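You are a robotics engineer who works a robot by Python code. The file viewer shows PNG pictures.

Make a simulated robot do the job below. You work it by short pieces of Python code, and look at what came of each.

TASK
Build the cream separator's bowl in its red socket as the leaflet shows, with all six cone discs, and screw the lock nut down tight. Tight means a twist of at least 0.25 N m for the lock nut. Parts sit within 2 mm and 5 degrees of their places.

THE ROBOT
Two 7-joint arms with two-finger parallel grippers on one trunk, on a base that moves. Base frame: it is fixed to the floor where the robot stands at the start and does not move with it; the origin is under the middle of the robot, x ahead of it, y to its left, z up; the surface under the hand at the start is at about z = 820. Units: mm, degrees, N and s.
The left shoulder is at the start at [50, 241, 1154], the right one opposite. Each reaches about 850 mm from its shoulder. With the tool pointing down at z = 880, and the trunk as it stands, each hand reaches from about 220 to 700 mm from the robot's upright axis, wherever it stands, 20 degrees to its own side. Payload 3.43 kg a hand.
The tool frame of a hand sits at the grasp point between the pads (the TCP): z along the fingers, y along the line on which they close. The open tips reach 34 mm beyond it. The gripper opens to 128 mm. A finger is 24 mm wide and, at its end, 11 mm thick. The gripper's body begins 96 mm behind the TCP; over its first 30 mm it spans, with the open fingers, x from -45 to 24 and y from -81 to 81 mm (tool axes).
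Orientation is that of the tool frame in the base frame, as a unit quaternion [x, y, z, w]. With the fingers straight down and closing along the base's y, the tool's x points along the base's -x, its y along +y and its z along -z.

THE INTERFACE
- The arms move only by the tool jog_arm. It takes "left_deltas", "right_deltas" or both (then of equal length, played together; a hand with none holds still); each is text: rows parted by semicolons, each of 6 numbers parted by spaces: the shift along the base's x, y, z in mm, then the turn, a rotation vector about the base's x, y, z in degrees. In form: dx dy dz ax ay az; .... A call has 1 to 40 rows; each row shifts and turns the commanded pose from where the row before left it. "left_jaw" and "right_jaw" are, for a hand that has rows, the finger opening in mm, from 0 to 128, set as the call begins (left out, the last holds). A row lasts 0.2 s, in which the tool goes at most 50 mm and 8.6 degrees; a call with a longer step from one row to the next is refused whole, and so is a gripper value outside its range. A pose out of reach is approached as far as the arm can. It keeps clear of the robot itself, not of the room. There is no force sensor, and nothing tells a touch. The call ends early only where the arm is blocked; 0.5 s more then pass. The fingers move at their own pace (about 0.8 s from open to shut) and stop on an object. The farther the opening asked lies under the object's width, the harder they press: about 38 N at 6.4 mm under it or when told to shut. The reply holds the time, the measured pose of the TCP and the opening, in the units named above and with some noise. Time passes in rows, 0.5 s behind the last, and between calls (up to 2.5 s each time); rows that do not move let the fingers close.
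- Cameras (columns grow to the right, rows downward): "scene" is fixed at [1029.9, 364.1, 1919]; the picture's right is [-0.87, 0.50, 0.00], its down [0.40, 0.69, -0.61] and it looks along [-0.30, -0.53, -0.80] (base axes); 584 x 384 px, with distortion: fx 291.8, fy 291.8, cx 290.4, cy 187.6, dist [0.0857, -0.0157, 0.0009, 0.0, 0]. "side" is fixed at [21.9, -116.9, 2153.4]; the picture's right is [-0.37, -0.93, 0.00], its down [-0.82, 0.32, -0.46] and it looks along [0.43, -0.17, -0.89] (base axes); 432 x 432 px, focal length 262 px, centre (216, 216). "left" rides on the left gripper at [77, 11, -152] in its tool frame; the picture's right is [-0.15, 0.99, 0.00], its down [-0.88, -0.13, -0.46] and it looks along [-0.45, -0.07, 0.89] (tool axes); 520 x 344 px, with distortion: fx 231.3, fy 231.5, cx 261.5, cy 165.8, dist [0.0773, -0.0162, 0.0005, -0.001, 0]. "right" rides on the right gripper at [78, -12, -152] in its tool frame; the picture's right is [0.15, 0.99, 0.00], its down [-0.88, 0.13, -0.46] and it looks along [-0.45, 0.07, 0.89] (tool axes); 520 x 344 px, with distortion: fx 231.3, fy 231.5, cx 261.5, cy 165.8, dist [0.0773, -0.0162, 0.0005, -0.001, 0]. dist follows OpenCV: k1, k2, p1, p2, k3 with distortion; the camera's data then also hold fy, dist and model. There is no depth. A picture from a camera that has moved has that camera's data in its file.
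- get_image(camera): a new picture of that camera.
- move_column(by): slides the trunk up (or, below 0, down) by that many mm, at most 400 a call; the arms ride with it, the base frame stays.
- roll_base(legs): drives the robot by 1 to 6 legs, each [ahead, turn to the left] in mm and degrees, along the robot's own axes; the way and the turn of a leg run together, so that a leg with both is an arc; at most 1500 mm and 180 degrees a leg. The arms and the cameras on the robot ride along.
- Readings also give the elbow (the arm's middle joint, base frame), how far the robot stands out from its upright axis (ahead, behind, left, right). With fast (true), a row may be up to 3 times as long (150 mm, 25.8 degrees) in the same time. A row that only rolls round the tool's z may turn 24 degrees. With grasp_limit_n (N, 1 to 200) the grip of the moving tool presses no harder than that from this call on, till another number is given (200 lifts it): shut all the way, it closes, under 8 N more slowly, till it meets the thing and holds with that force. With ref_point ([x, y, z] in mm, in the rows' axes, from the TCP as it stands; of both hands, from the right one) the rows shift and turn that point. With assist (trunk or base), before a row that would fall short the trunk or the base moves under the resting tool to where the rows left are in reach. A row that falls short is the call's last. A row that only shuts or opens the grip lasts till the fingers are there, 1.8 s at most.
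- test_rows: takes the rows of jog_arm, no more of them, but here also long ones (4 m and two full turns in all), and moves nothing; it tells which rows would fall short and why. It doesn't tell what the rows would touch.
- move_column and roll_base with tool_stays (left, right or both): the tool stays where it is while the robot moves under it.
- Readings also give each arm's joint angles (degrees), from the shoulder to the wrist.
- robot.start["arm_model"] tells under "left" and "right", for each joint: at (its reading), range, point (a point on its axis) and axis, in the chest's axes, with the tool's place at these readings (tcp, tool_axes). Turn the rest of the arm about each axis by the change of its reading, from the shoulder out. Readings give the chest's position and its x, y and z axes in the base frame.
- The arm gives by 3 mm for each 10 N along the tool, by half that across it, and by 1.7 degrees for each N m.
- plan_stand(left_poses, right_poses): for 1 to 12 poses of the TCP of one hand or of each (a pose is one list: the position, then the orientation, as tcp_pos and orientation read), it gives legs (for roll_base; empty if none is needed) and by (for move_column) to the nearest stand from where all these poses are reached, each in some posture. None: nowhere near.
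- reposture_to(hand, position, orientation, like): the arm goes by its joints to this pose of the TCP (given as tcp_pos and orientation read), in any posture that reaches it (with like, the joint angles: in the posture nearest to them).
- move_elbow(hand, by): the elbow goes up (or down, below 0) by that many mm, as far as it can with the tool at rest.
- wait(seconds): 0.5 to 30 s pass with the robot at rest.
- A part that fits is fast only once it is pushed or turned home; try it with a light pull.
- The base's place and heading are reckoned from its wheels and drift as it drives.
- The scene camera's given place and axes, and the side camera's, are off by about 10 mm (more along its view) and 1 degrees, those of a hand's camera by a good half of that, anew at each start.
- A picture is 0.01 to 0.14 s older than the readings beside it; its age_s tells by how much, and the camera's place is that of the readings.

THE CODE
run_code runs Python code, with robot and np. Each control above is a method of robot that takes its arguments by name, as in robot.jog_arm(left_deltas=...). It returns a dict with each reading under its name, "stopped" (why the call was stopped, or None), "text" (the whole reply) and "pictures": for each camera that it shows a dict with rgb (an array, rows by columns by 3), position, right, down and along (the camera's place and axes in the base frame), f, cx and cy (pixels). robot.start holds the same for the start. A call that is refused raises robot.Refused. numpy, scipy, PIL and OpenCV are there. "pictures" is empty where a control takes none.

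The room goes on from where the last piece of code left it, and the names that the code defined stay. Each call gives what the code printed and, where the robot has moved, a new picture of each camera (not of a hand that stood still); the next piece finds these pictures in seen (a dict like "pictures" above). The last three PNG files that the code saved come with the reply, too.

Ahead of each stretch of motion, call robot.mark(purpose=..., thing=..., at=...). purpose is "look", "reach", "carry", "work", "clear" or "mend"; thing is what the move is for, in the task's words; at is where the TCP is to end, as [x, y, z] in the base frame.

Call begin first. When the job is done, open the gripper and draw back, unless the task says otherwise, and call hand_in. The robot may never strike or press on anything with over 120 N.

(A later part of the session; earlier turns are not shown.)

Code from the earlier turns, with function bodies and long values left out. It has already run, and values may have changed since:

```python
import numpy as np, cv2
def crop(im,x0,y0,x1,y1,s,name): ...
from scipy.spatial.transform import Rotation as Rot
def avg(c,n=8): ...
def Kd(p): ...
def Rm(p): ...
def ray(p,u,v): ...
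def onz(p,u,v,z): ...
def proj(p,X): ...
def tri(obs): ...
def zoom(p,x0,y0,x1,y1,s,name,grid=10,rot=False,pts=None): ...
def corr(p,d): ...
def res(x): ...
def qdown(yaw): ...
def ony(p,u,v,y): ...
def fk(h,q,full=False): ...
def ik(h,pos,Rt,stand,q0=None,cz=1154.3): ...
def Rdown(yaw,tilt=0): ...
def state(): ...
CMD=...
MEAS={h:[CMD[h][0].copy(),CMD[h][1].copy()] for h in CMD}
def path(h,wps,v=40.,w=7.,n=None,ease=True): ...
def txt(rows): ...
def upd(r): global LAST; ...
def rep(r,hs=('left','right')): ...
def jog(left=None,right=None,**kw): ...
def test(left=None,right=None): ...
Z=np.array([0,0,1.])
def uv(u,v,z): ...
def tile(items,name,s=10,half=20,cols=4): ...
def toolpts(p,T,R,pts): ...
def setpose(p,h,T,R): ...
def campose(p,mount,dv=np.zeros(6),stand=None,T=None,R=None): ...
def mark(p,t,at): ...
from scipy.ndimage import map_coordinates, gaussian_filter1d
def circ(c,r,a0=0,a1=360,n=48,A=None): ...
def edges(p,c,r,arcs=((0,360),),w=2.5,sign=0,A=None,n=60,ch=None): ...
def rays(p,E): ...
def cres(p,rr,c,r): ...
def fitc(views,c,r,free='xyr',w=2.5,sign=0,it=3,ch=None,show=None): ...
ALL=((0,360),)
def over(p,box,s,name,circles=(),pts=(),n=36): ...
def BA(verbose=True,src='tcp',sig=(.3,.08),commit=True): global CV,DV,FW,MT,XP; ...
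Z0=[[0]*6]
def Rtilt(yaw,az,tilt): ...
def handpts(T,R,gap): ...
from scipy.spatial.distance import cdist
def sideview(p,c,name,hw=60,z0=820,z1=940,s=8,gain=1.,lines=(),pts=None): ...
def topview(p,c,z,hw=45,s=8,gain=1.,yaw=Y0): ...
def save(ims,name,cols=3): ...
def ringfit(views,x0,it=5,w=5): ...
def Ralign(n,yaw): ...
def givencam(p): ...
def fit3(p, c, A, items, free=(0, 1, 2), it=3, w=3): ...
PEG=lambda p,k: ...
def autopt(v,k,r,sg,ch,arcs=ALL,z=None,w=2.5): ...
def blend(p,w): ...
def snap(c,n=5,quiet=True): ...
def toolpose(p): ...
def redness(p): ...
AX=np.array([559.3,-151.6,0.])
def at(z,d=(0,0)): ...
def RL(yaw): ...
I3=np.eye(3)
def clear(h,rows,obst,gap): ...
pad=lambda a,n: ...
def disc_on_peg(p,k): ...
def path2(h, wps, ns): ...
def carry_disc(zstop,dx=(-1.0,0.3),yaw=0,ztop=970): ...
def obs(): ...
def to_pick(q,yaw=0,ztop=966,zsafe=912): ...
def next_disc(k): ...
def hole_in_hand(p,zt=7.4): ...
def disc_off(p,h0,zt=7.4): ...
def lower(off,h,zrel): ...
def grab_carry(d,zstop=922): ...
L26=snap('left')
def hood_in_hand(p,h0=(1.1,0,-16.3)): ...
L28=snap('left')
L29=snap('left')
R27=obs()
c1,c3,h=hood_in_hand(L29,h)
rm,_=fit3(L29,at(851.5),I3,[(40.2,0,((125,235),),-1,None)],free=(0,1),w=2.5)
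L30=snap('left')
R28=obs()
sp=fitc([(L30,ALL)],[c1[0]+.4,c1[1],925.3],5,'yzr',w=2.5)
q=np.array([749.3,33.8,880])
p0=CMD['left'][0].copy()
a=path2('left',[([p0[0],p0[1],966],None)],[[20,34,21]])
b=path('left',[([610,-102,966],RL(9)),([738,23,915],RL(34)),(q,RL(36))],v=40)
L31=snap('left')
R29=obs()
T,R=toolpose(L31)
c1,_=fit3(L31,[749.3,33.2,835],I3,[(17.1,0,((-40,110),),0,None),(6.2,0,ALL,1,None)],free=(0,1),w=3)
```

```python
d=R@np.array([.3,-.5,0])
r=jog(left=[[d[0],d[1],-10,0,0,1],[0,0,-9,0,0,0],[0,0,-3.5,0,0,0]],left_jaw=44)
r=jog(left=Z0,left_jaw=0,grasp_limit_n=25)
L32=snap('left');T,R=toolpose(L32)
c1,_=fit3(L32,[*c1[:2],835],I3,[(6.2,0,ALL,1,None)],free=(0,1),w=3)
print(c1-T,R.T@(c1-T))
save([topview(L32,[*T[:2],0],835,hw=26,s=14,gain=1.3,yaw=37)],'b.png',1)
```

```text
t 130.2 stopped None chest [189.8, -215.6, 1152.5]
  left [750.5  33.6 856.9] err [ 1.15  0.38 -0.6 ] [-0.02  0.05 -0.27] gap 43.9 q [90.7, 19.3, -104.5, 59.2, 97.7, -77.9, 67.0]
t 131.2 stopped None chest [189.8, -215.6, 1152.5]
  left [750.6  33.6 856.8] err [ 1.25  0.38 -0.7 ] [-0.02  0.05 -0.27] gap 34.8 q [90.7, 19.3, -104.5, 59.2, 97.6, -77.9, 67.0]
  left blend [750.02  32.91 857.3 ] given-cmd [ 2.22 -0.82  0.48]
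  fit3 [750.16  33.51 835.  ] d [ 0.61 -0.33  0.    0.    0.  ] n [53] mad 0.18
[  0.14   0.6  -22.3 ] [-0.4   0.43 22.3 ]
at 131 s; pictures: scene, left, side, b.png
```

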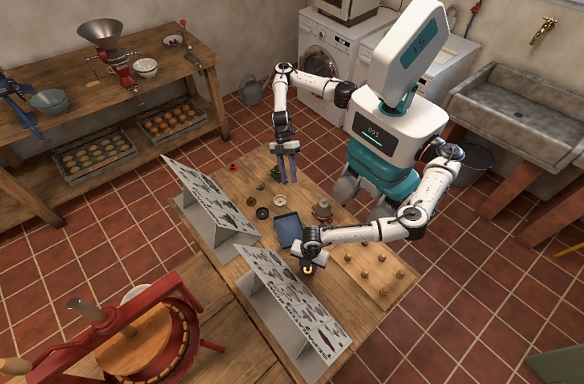

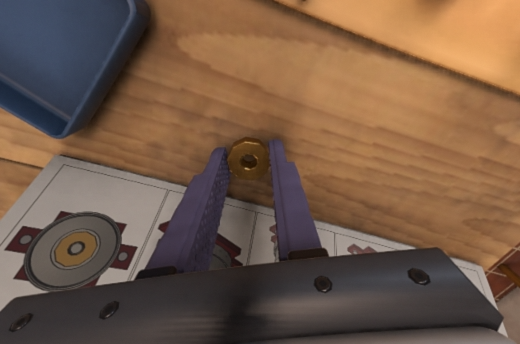

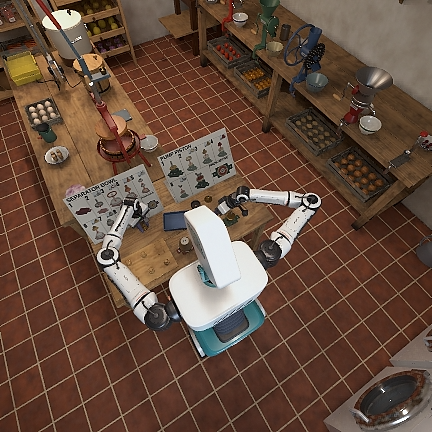

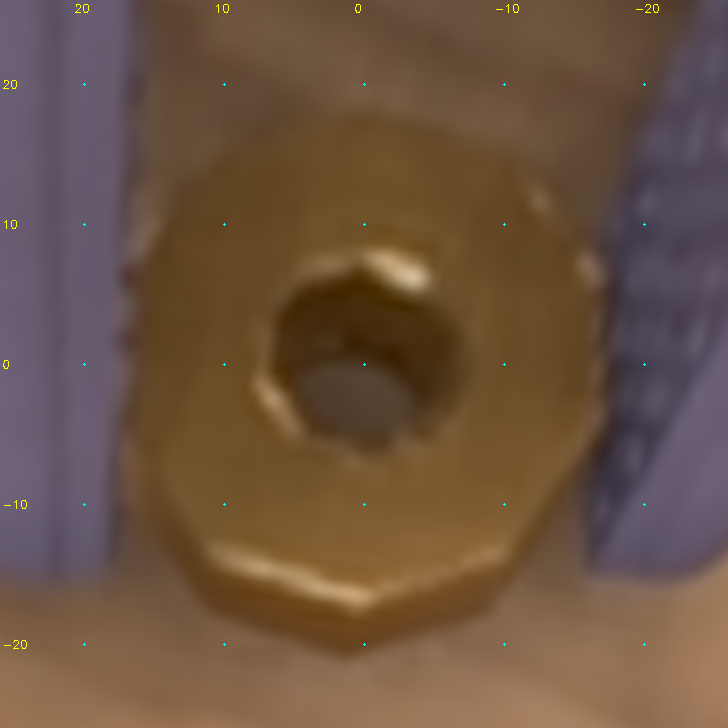

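```python
RP=handpts(*CMD['right'],44)
def dense(T,R,gap):
    pts=[[x,y,z] for x in np.linspace(-45,24,5) for y in np.linspace(-85,85,9) for z in(-96,-126,-160)]+[[x,y,z] for x in(55,80,105) for y in(-35,0,35) for z in(-130,-155,-185)]
    return np.vstack([handpts(T,R,gap),np.array(pts)@R.T+T])
RP=dense(*CMD['right'],44)
print([int(min(cdist(dense(at(z),RL(y),46),RP).min() for z in(945,968))) for y in range(-270,91,30)])
q=at(967.5,(-1.0,.4))
p0=CMD['left'][0].copy()
rows=path('left',[(p0+[-3,-3,35],RL(39)),([665,-48,960],RL(62)),(q+[8,8,9],RL(83)),(q,RL(85))],v=36,w=7.5)
print(rows.round());test(left=rows)
```

```text
[52, 53, 76, 75, 71, 74, 111, 103, 73, 71, 75, 69, 52]
[[ -1.  -1.  23.  -0.  -0.   1.]
 [ -8.  -7.  27.  -0.  -0.   5.]
 [-20. -19.  22.  -0.  -0.   6.]
 [-27. -26.  18.  -0.  -0.   6.]
 [-27. -26.  11.  -0.  -0.   6.]
 [-25. -24.   7.  -0.  -0.   5.]
 [-27. -26.   5.  -0.  -0.   5.]
 [-26. -25.   4.  -0.  -0.   5.]
 [-23. -23.   1.  -0.  -0.   5.]
 [ -8.  -8.  -9.  -0.  -0.   2.]]
every row is in reach
at 131 s; pictures: scene, side
```

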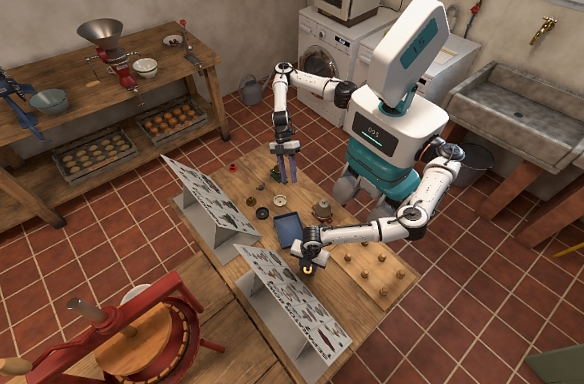

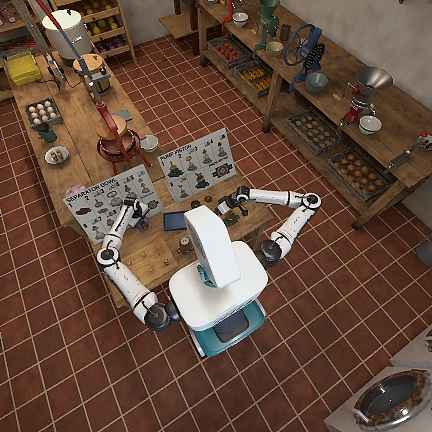

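```python
mark('carry','lock nut',at(960))
r=jog(left=rows);print([l for l in r['text'].split('\n') if 'allow' in l])
L33=snap('left');R30=obs();T,R=toolpose(L33)
c1,_=fit3(L33,T+R@[-.4,.3,22.3],I3,[(6.2,0,ALL,1,None)],free=(0,1),w=2);print(R.T@(c1-T))
rm,_=fit3(L33,at(851.5),I3,[(40.2,0,((200,330),),-1,None)],free=(0,1),w=2.5)
ht,_=fit3(L33,at(908.7),I3,[(20.5,0,((215,315),),0,None)],free=(0,1),w=2.5)
print(c1-rm,c1-ht)
sideview(R30,AX,'a.png',hw=40,z0=890,z1=970,s=12,gain=1.3)
over(L33,(200,85,300,195),9,'b.png',[[*c1,6.2],[*rm,40.2],[*ht,20.5]])
```

```text
t 133.6 stopped None chest [190.0, -214.1, 1154.7]
  left [ 557.1 -151.8  967.5] err [-1.2 -0.6  0. ] [-0.45  0.23 -0.05] gap 34.8 q [108.4, 14.7, -100.2, 105.3, 105.7, -80.1, 163.7]
["left joints allow a turn about the tool's z of: [330.0, -10.0]"]
  left blend [ 557.24 -151.43  967.26] given-cmd [-2.25  0.47 -0.37]
  right blend [ 626.42 -330.54  949.5 ] given-cmd [-1.12 -1.43  0.25]
  fit3 [ 556.59 -150.85  944.96] d [-0.44  0.21  0.    0.    0.  ] n [54] mad 0.36
[-0.57  0.76 22.3 ]
  fit3 [ 557.75 -149.98  851.5 ] d [-1.55  1.62  0.    0.    0.  ] n [21] mad 0.06
  fit3 [ 557.55 -150.57  908.7 ] d [-1.75  1.03  0.    0.    0.  ] n [16] mad 0.06
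[-1.15 -0.87 93.46] [-0.96 -0.28 36.26]
at 134 s; pictures: scene, left, side, a.png, b.png
```

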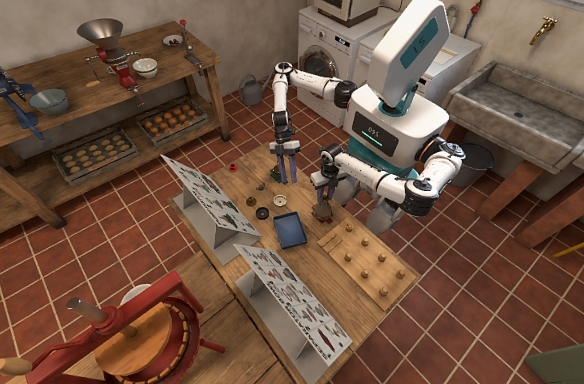

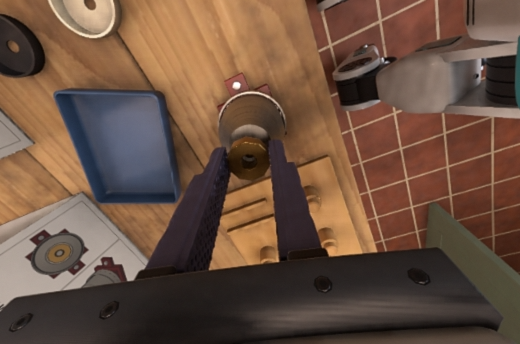

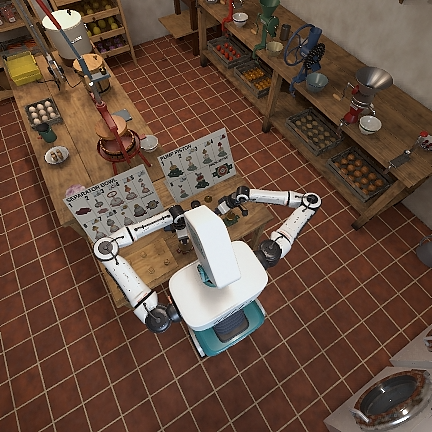

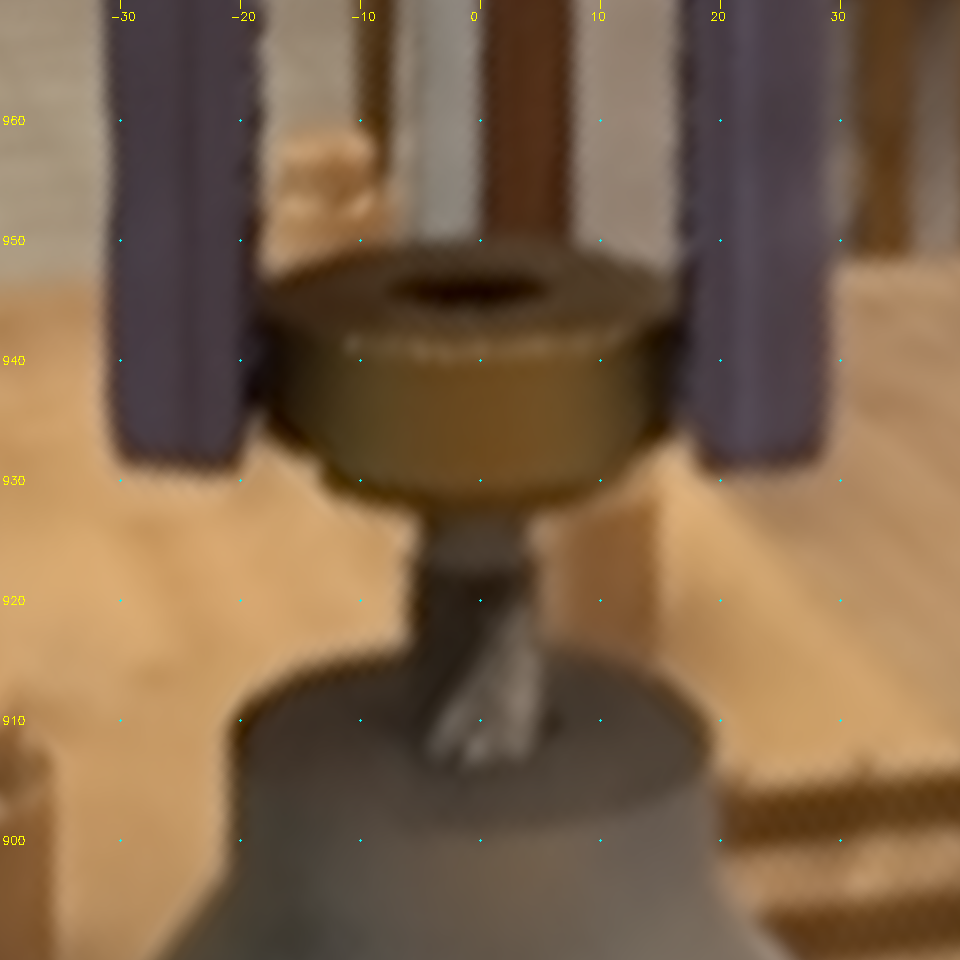

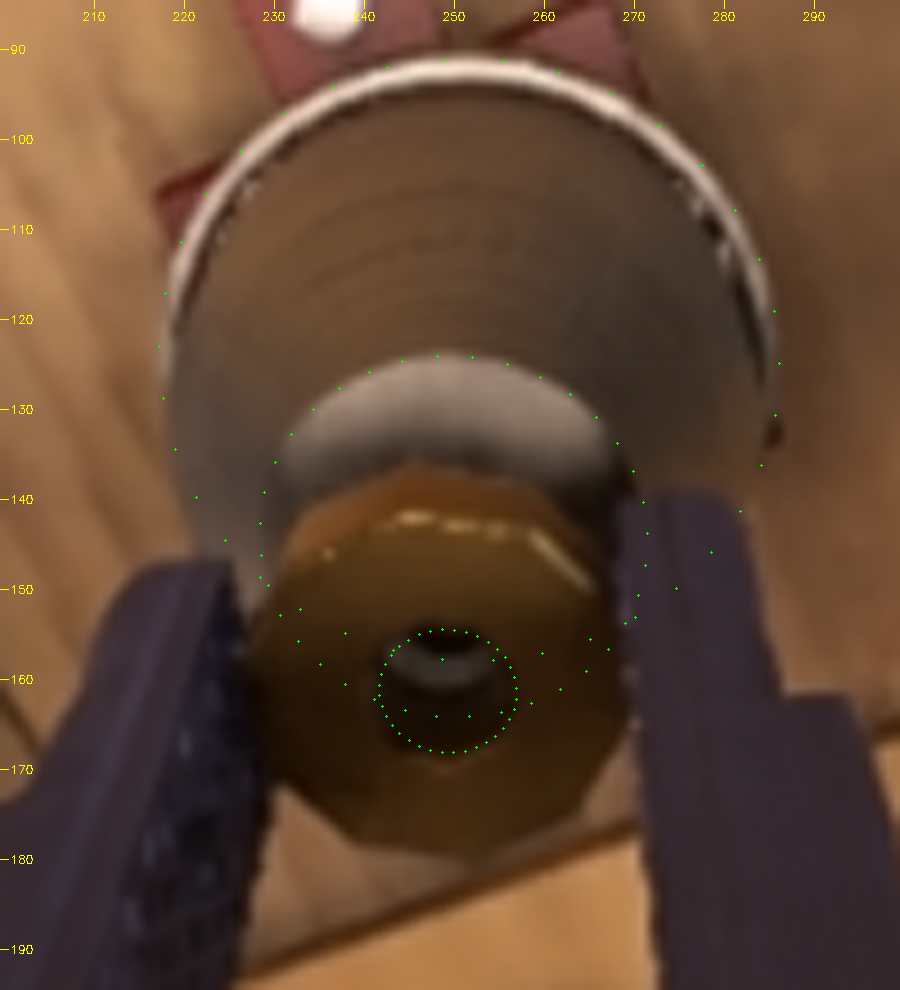

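```python
def tilt(R): 
    z=R[:,2];return np.degrees([z[1],-z[0]])
print('tilt (about x,y) read',tilt(MEAS['left'][1]),'given',tilt(givencam(L33)[1]),'cmd',tilt(CMD['left'][1]))
for p in (L30,L28,L26,L32): print(tilt(p['read'][1]),tilt(givencam(p)[1]),tilt(p['cmd'][1]))
t=-(tilt(MEAS['left'][1])+tilt(givencam(L33)[1]))/2*.8;print(t)
# turning about the TCP moves the nut (30 mm below it)
sh=np.cross(np.radians([t[0],t[1],0]),[0,0,-30.])
r=jog(left=[[.45-sh[0],.4-sh[1],-3,t[0],t[1],0],[0,0,-3,0,0,0],[0,0,-2.5,0,0,0]])
L34=snap('left');R31=obs()
a,_,_=sideview(R30,AX,None,hw=33,z0=895,z1=960,s=10,gain=1.3)
b,_,_=sideview(R31,AX,None,hw=33,z0=895,z1=960,s=10,gain=1.3)
save([a,b],'a.png',2)
zoom(L34,200,100,300,195,9,'b.png')
```

```text
tilt (about x,y) read [-0.33 -0.15] given [-0.24 -0.48] cmd [ 0.12 -0.38]
[ 0.   -0.34] [-0.06 -0.16] [ 0.12 -0.38]
[ 0.   -0.34] [-0.06 -0.25] [ 0.12 -0.38]
[ 0.   -0.23] [-0.27 -0.06] [ 0.12 -0.38]
[ 0.11 -0.33] [-0.04 -0.49] [ 0.13 -0.38]
[0.23 0.25]
t 134.5 stopped None chest [189.9, -213.9, 1154.8]
  left [ 558.6 -151.2  959.3] err [-0.28 -0.28  0.3 ] [-0.19 -0.04 -0.04] gap 34.8 q [107.7, 14.5, -100.9, 105.2, 104.9, -79.8, 163.7]
  left blend [ 558.15 -150.9   958.97] given-cmd [-1.84  1.14  0.18]
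  right blend [ 626.4  -330.52  949.5 ] given-cmd [-1.17 -1.35  0.25]
at 135 s; pictures: scene, left, side, a.png, b.png
```

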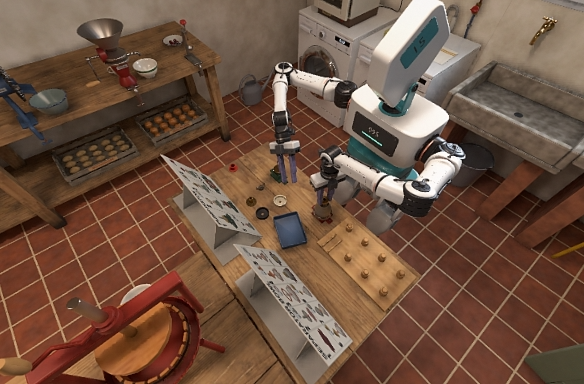

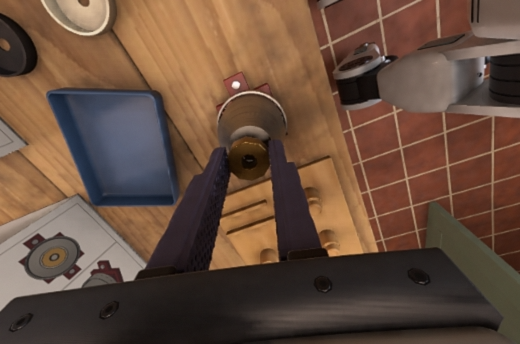

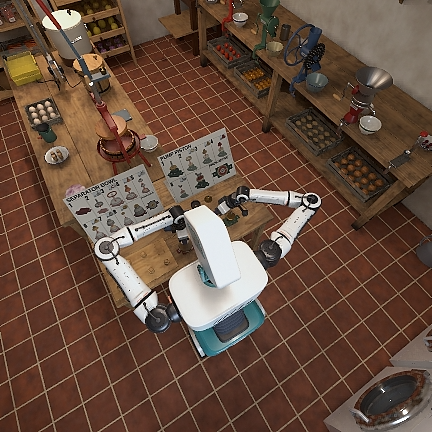

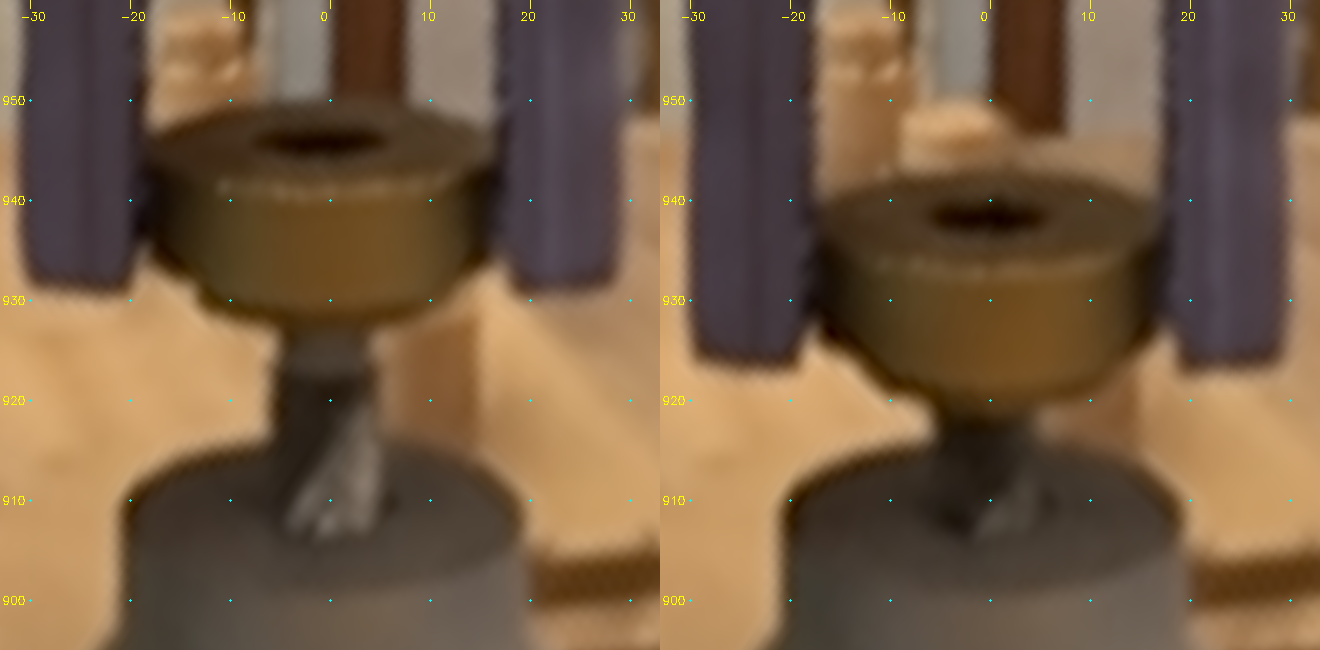

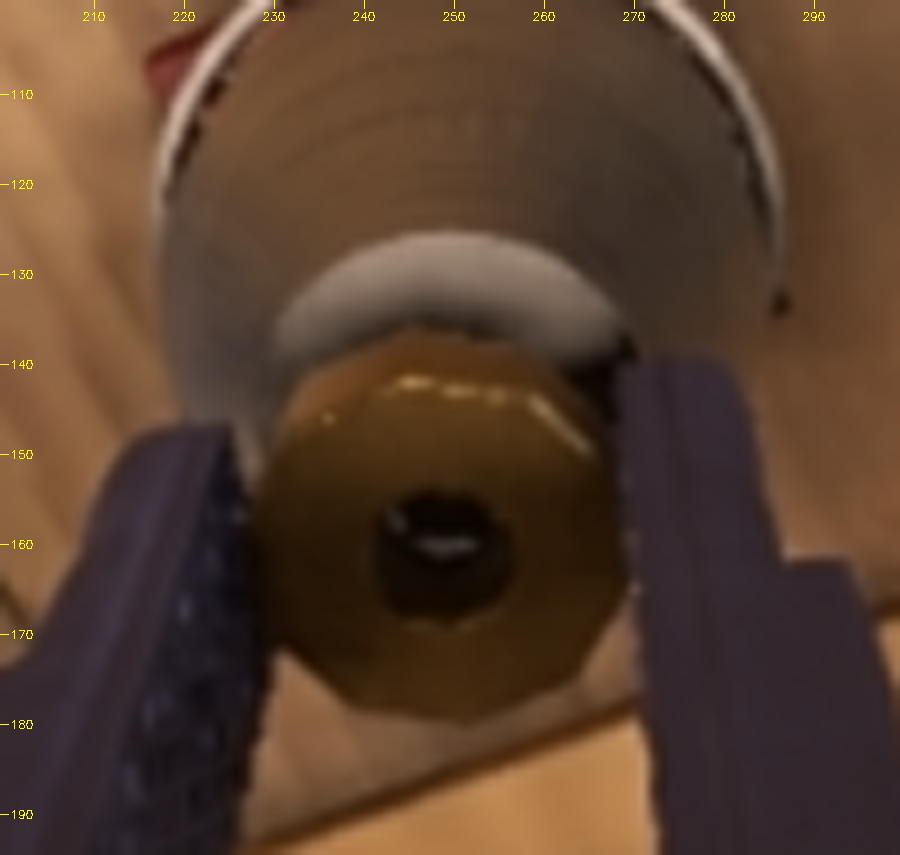

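```python
def nut_z(p,z0):
    # dark bore in the top face, seen from the parked hand
    s=10;im,_,_=sideview(p,AX,None,hw=10,z0=z0-5,z1=z0+5,s=s);
    c=np.array([AX[0],AX[1],0.]);n=c-p['position'];n[2]=0;n/=np.linalg.norm(n);e=np.array([n[1],-n[0],0])
    a=np.arange(-9,9,.1);z=np.arange(z0-3.5,z0+3.5,.1);X=(c+a[None,:,None]*e+z[:,None,None]*Z).reshape(-1,3)
    px=proj(p,X);g=map_coordinates(p['f32'].mean(2),[px[:,1],px[:,0]],order=3).reshape(len(z),len(a))
    w=np.clip((np.percentile(g,60)+g.min())/2-g,0,None)
    return round(float((w.sum(0)*a).sum()/w.sum()),2),round(float((w.sum(1)*z).sum()/w.sum()),2)
print(nut_z(R30,945.5),nut_z(R31,938))
mark('work','lock nut',at(944))
r=jog(left=[[-.25,0,-1.5,0,0,0],[0,0,-1.5,0,0,0]])
R32=obs();print(nut_z(R32,936.5))
sideview(R32,AX,'a.png',hw=33,z0=895,z1=960,s=12,gain=1.3)
ECC=np.array([-.5,.2,0])
def turn_rows(deg,dz,step=22,ecc=None):
    n=int(np.ceil(abs(deg)/step));rows=[];R=CMD['left'][1].copy()
    for i in range(n):
        Rn=Rot.from_euler('z',deg/n,degrees=True).as_matrix()@R
        sh=(R-Rn)@ecc if ecc is not None else np.zeros(3)
        rows.append([sh[0],sh[1],dz/n,0,0,deg/n]);R=Rn
    return np.array(rows)
try: test(left=turn_rows(-324,-1.5,18,ECC))
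except Exception as e: print(e)
```

```text
(-0.91, 945.74) (-0.27, 938.21)
t 135.2 stopped None chest [190.0, -214.1, 1154.7]
  left [ 560.  -151.2  956.7] err [ 1.37 -0.28  0.7 ] [-0.03 -0.05 -0.04] gap 34.8 q [107.4, 14.4, -101.2, 105.2, 104.5, -79.5, 163.8]
  right blend [ 626.43 -330.6   949.5 ] given-cmd [-1.07 -1.55  0.26]
(0.29, 934.89)
every row is in reach
at 135 s; pictures: scene, left, side, a.png
```

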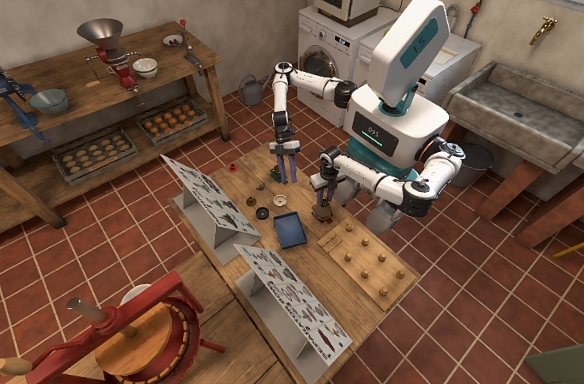

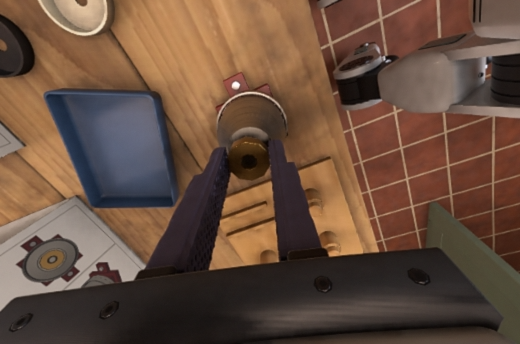

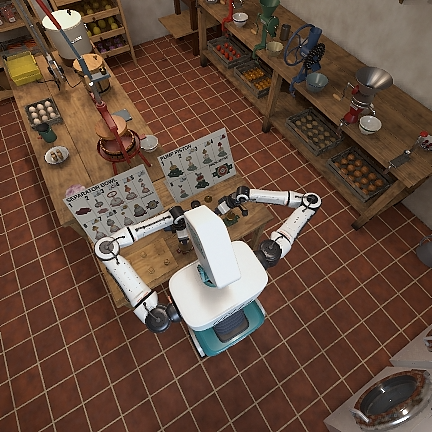

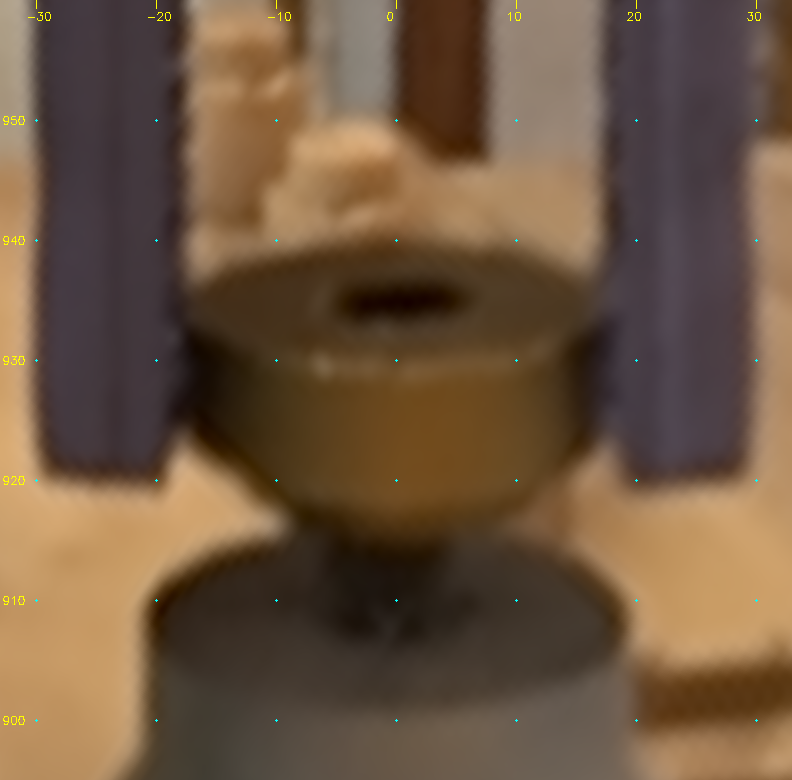

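```python
r=jog(left=[[-.7,0,-1.7,0,0,0],[0,0,-1.8,0,0,0]])
R33=obs();print(nut_z(R33,932.8))
L35=snap('left');T,R=toolpose(L35)
c1,_=fit3(L35,T+R@[-.4,.3,22.3],I3,[(6.2,0,ALL,1,None)],free=(0,1),w=2);print(R.T@(c1-T))
rm,_=fit3(L35,at(851.5),I3,[(40.2,0,((200,330),),-1,None)],free=(0,1),w=2.5)
ht,_=fit3(L35,at(908.7),I3,[(20.5,0,((215,315),),0,None)],free=(0,1),w=2.5)
print(c1-rm,c1-ht)
sideview(R33,AX,'a.png',hw=33,z0=895,z1=960,s=12,gain=1.3)
zoom(L35,200,100,300,195,9,'b.png')
```

```text
t 135.9 stopped None chest [190.1, -214.0, 1154.7]
  left [ 559.  -149.8  952.9] err [1.07 1.12 0.4 ] [-0.19  0.12 -0.04] gap 34.8 q [107.1, 14.2, -101.4, 105.3, 104.2, -79.3, 163.9]
  right blend [ 626.47 -330.55  949.45] given-cmd [-0.99 -1.44  0.15]
(-1.16, 931.26)
  left blend [ 558.   -150.37  952.41] given-cmd [ 0.02  1.88 -0.14]
  fit3 [ 557.6  -149.48  930.12] d [-0.11  0.39  0.    0.    0.  ] n [58] mad 0.16
[-0.78  0.45 22.3 ]
  fit3 [ 558.28 -149.74  851.5 ] d [-1.02  1.86  0.    0.    0.  ] n [21] mad 0.09
  fit3 [ 557.95 -150.34  908.7 ] d [-1.35  1.26  0.    0.    0.  ] n [16] mad 0.09
[-0.69  0.27 78.62] [-0.35  0.86 21.42]
at 136 s; pictures: scene, left, side, a.png, b.png
```

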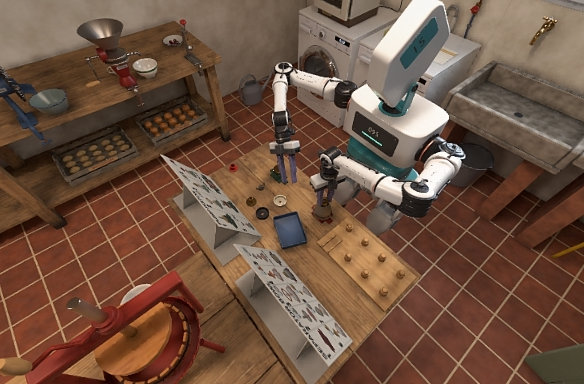

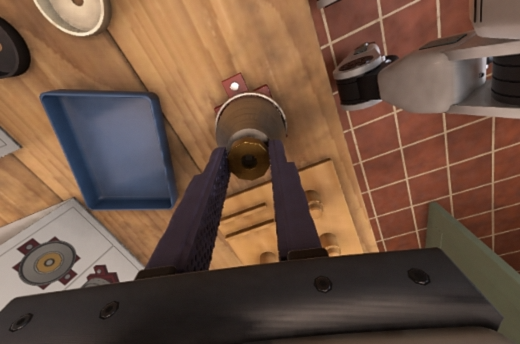

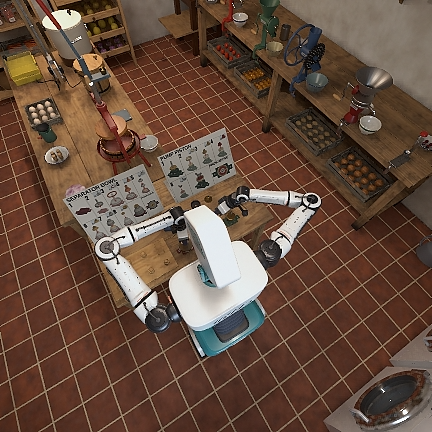

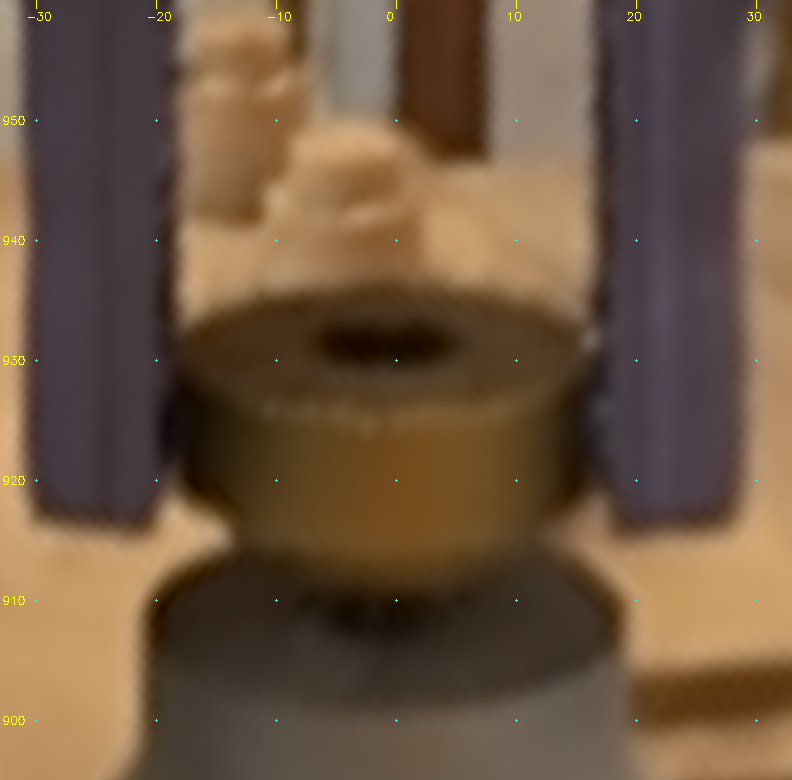

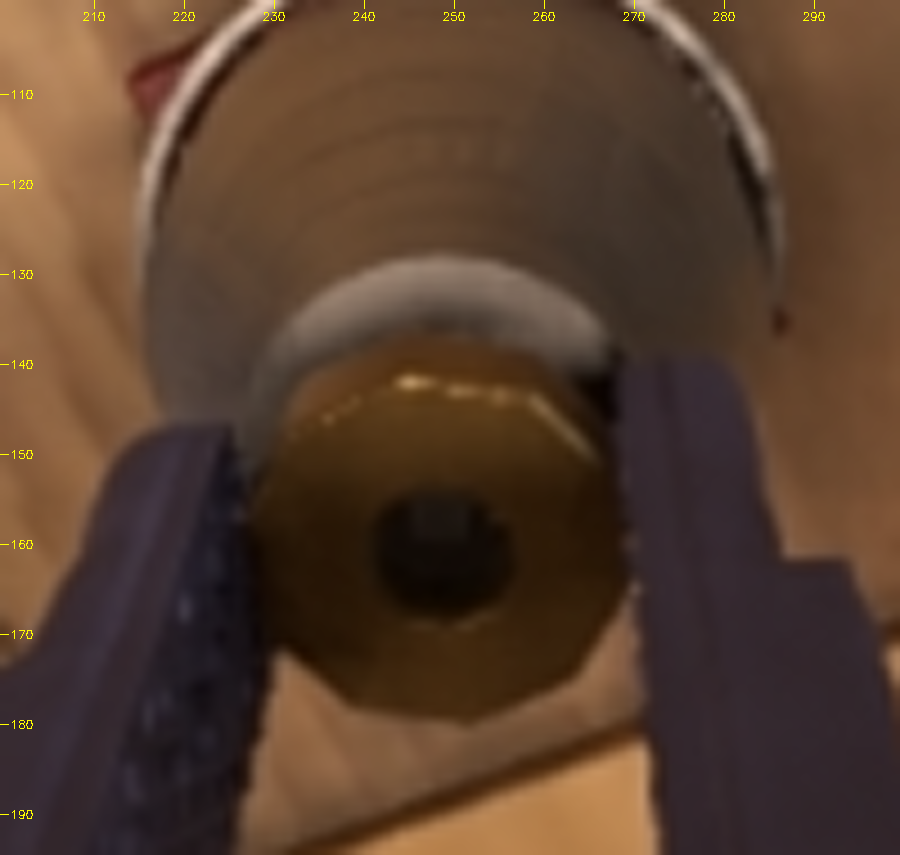

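```python
r=jog(left=[[.3,-.4,-2,0,0,0],[0,0,-2,0,0,0]])
R34=obs();print(nut_z(R34,929))
sideview(R34,AX,'a.png',hw=33,z0=895,z1=960,s=12,gain=1.3)
```

```text
t 136.5 stopped None chest [190.4, -214.2, 1155.3]
  left [ 559.2 -149.8  952.8] err [0.97 1.52 4.3 ] [-0.11  0.04 -0.04] gap 34.8 q [106.9, 14.2, -101.4, 105.1, 104.1, -79.3, 163.9]
  right blend [ 625.91 -330.08  949.77] given-cmd [-2.63  0.41  0.94]
(-0.24, 930.39)
at 137 s; pictures: scene, side, a.png
```

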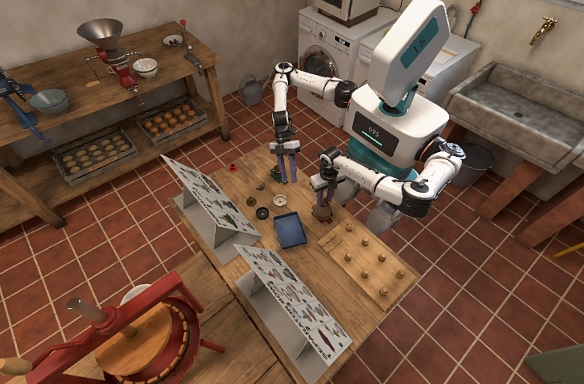

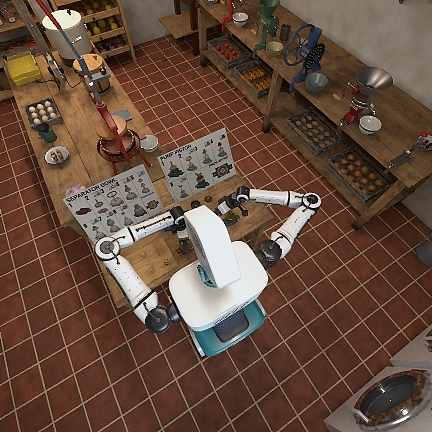

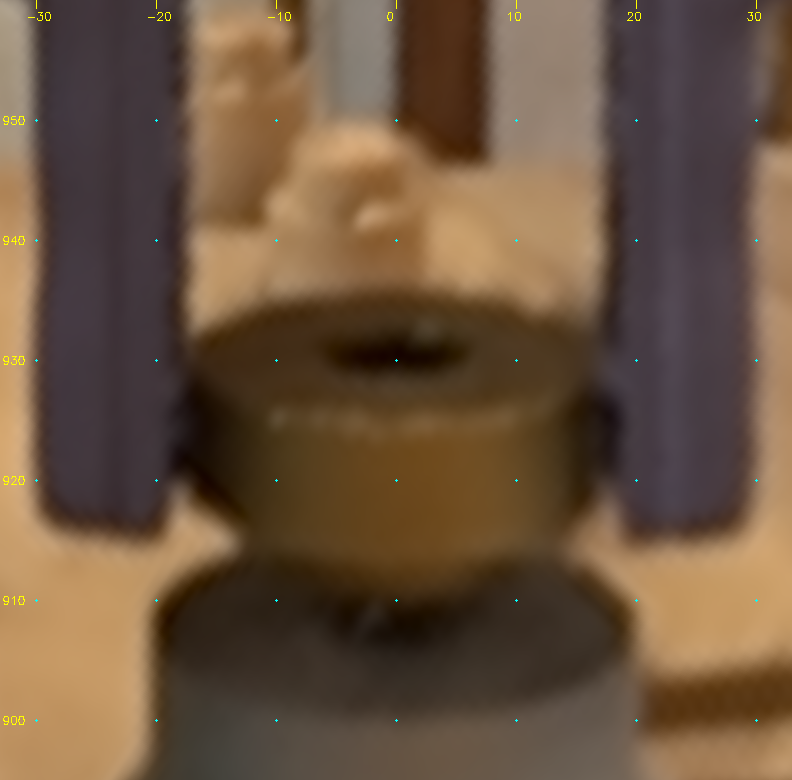

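```python
rows=turn_rows(-324,-1.0,18,ECC)
r=jog(left=rows)
R35=obs();L36=snap('left')
print([l for l in r['text'].split('\n') if 'allow' in l])
a,_,_=sideview(R34,AX,None,hw=33,z0=895,z1=960,s=10,gain=1.3)
b,_,_=sideview(R35,AX,None,hw=33,z0=895,z1=960,s=10,gain=1.3)
save([a,b],'a.png',2)
zoom(L36,200,100,300,195,9,'b.png')
```

```text
t 140.7 stopped None chest [190.5, -214.1, 1155.2]
  left [ 559.4 -151.   950.2] err [0.9  0.13 2.7 ] [-0.15  0.04 -0.18] gap 34.8 q [93.5, 15.1, -87.9, 104.8, 94.2, -92.2, -158.3]
  right blend [ 625.91 -330.06  949.77] given-cmd [-2.63  0.4   0.93]
  left blend [ 557.83 -151.21  948.63] given-cmd [-2.81  0.33  2.42]
["left joints allow a turn about the tool's z of: [10.0, -330.0]"]
at 141 s; pictures: scene, left, side, a.png, b.png
```

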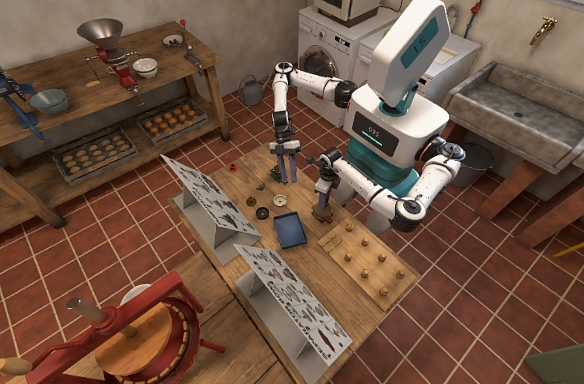

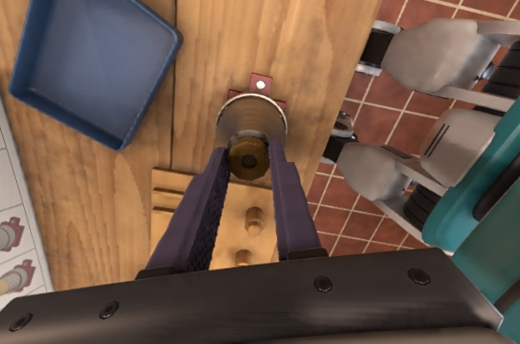

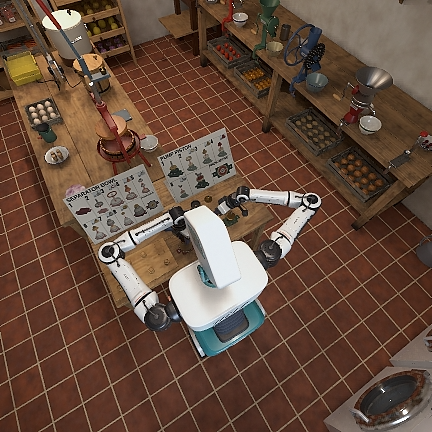

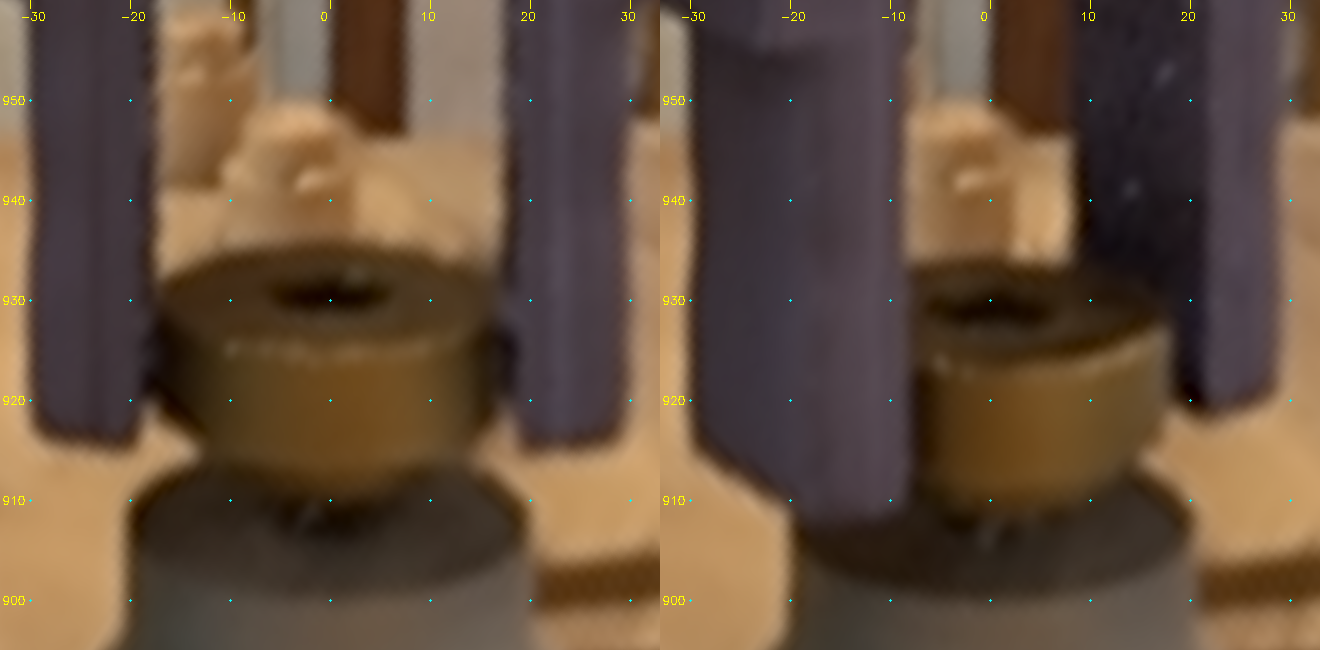

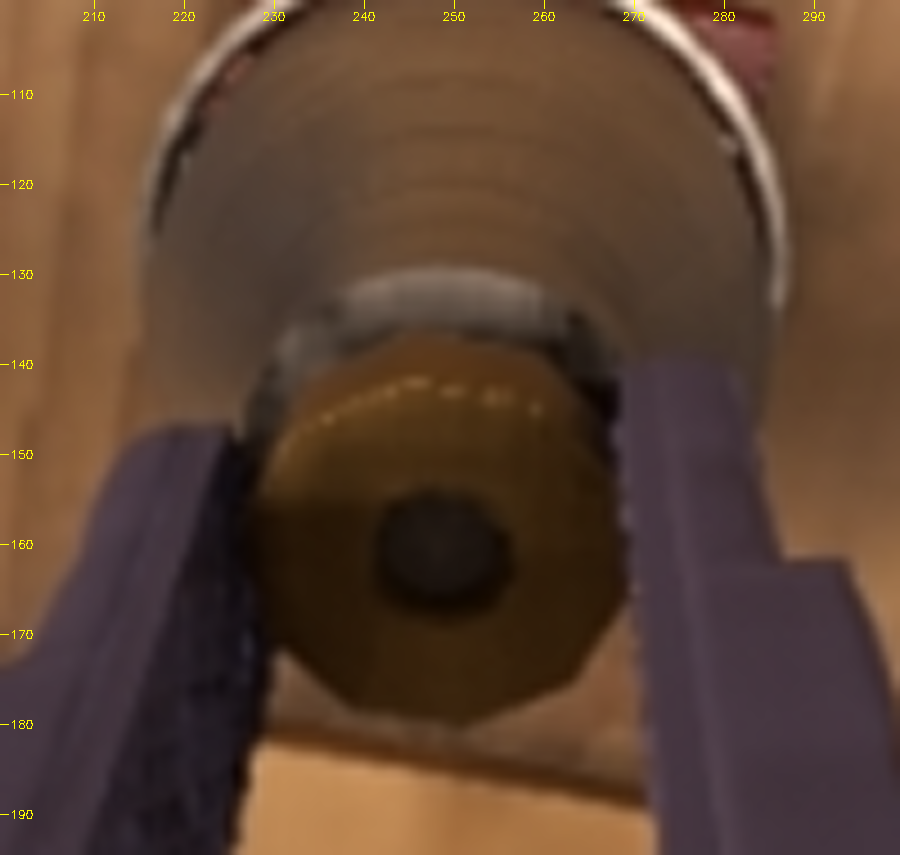

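```python
def nut_z2(p,z0):
    c=np.array([AX[0],AX[1],0.]);n=c-p['position'];n[2]=0;n/=np.linalg.norm(n);e=np.array([n[1],-n[0],0])
    a=np.arange(-3,3.01,.2);z=np.arange(z0-3.5,z0+3.5,.05);X=(c+a[None,:,None]*e+z[:,None,None]*Z).reshape(-1,3)
    px=proj(p,X);g=map_coordinates(p['f32'].mean(2),[px[:,1],px[:,0]],order=3).reshape(len(z),len(a)).mean(1)
    w=np.clip((np.percentile(g,70)+g.min())/2-g,0,None)
    return round(float((w*z).sum()/w.sum()),2)
print(nut_z2(R34,930),nut_z2(R35,929))
CEN=np.array([558.2,-150.7])
def regrip(z,back=324,force=25):
    jog(left=Z0,left_jaw=45)
    rows=turn_rows(back,0,23.9)
    d=np.r_[CEN,z]-CMD['left'][0];rows[:3,:3]=d/3
    jog(left=rows)
    Rp=obs()
    r=jog(left=Z0,left_jaw=0,grasp_limit_n=force)
    return Rp
def lag(): return np.degrees(Rot.from_matrix(MEAS['left'][1]@CMD['left'][1].T).as_rotvec())[2]
R36=regrip(950.2)
r=jog(left=turn_rows(-324,-1.7,23.2))
R37=obs();L37=snap('left')
print(nut_z2(R36,929),nut_z2(R37,927.2),'lag',lag())
a,_,_=sideview(R36,AX,None,hw=33,z0=895,z1=960,s=10,gain=1.3)
b,_,_=sideview(R37,AX,None,hw=33,z0=895,z1=960,s=10,gain=1.3)
save([a,b],'a.png',2)
zoom(L37,200,100,300,195,9,'b.png')
```

```text
930.33 929.03
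t 141.5 stopped None chest [190.7, -215.3, 1154.8]
  left [ 559.4 -152.3  946.2] err [ 0.9  -1.17 -1.3 ] [-0.15  0.04 -0.18] gap 44.7 q [93.2, 15.1, -88.3, 104.8, 93.8, -91.9, -158.3]
t 144.8 stopped None chest [191.4, -214.8, 1156.2]
  left [ 560.2 -150.9  949. ] err [ 2.  -0.2 -1.2] [-0.19 -0.04  0.28] gap 44.7 q [107.4, 14.2, -102.6, 105.4, 104.3, -78.0, 163.9]
  right blend [ 626.16 -330.16  949.67] given-cmd [-2.16  0.22  0.72]
t 145.9 stopped None chest [191.5, -214.8, 1156.1]
  left [ 560.1 -150.7  948.9] err [ 1.9  0.  -1.3] [-0.19 -0.04  0.44] gap 33.3 q [107.4, 14.2, -102.5, 105.4, 104.2, -78.1, 164.0]
t 149.4 stopped None chest [191.4, -213.4, 1157.4]
  left [ 558.  -150.9  947.9] err [-0.2 -0.2 -0.6] [-0.05 -0.01  0.08] gap 32.8 q [93.6, 15.2, -88.8, 105.2, 93.9, -91.4, -157.9]
  right blend [ 626.59 -330.36  949.93] given-cmd [-0.62 -0.6   1.17]
  left blend [ 557.39 -150.95  948.12] given-cmd [-2.24  0.   -0.31]
929.32 928.4 lag 0.07937779900705876
at 149 s; pictures: scene, side, a.png, b.png
```

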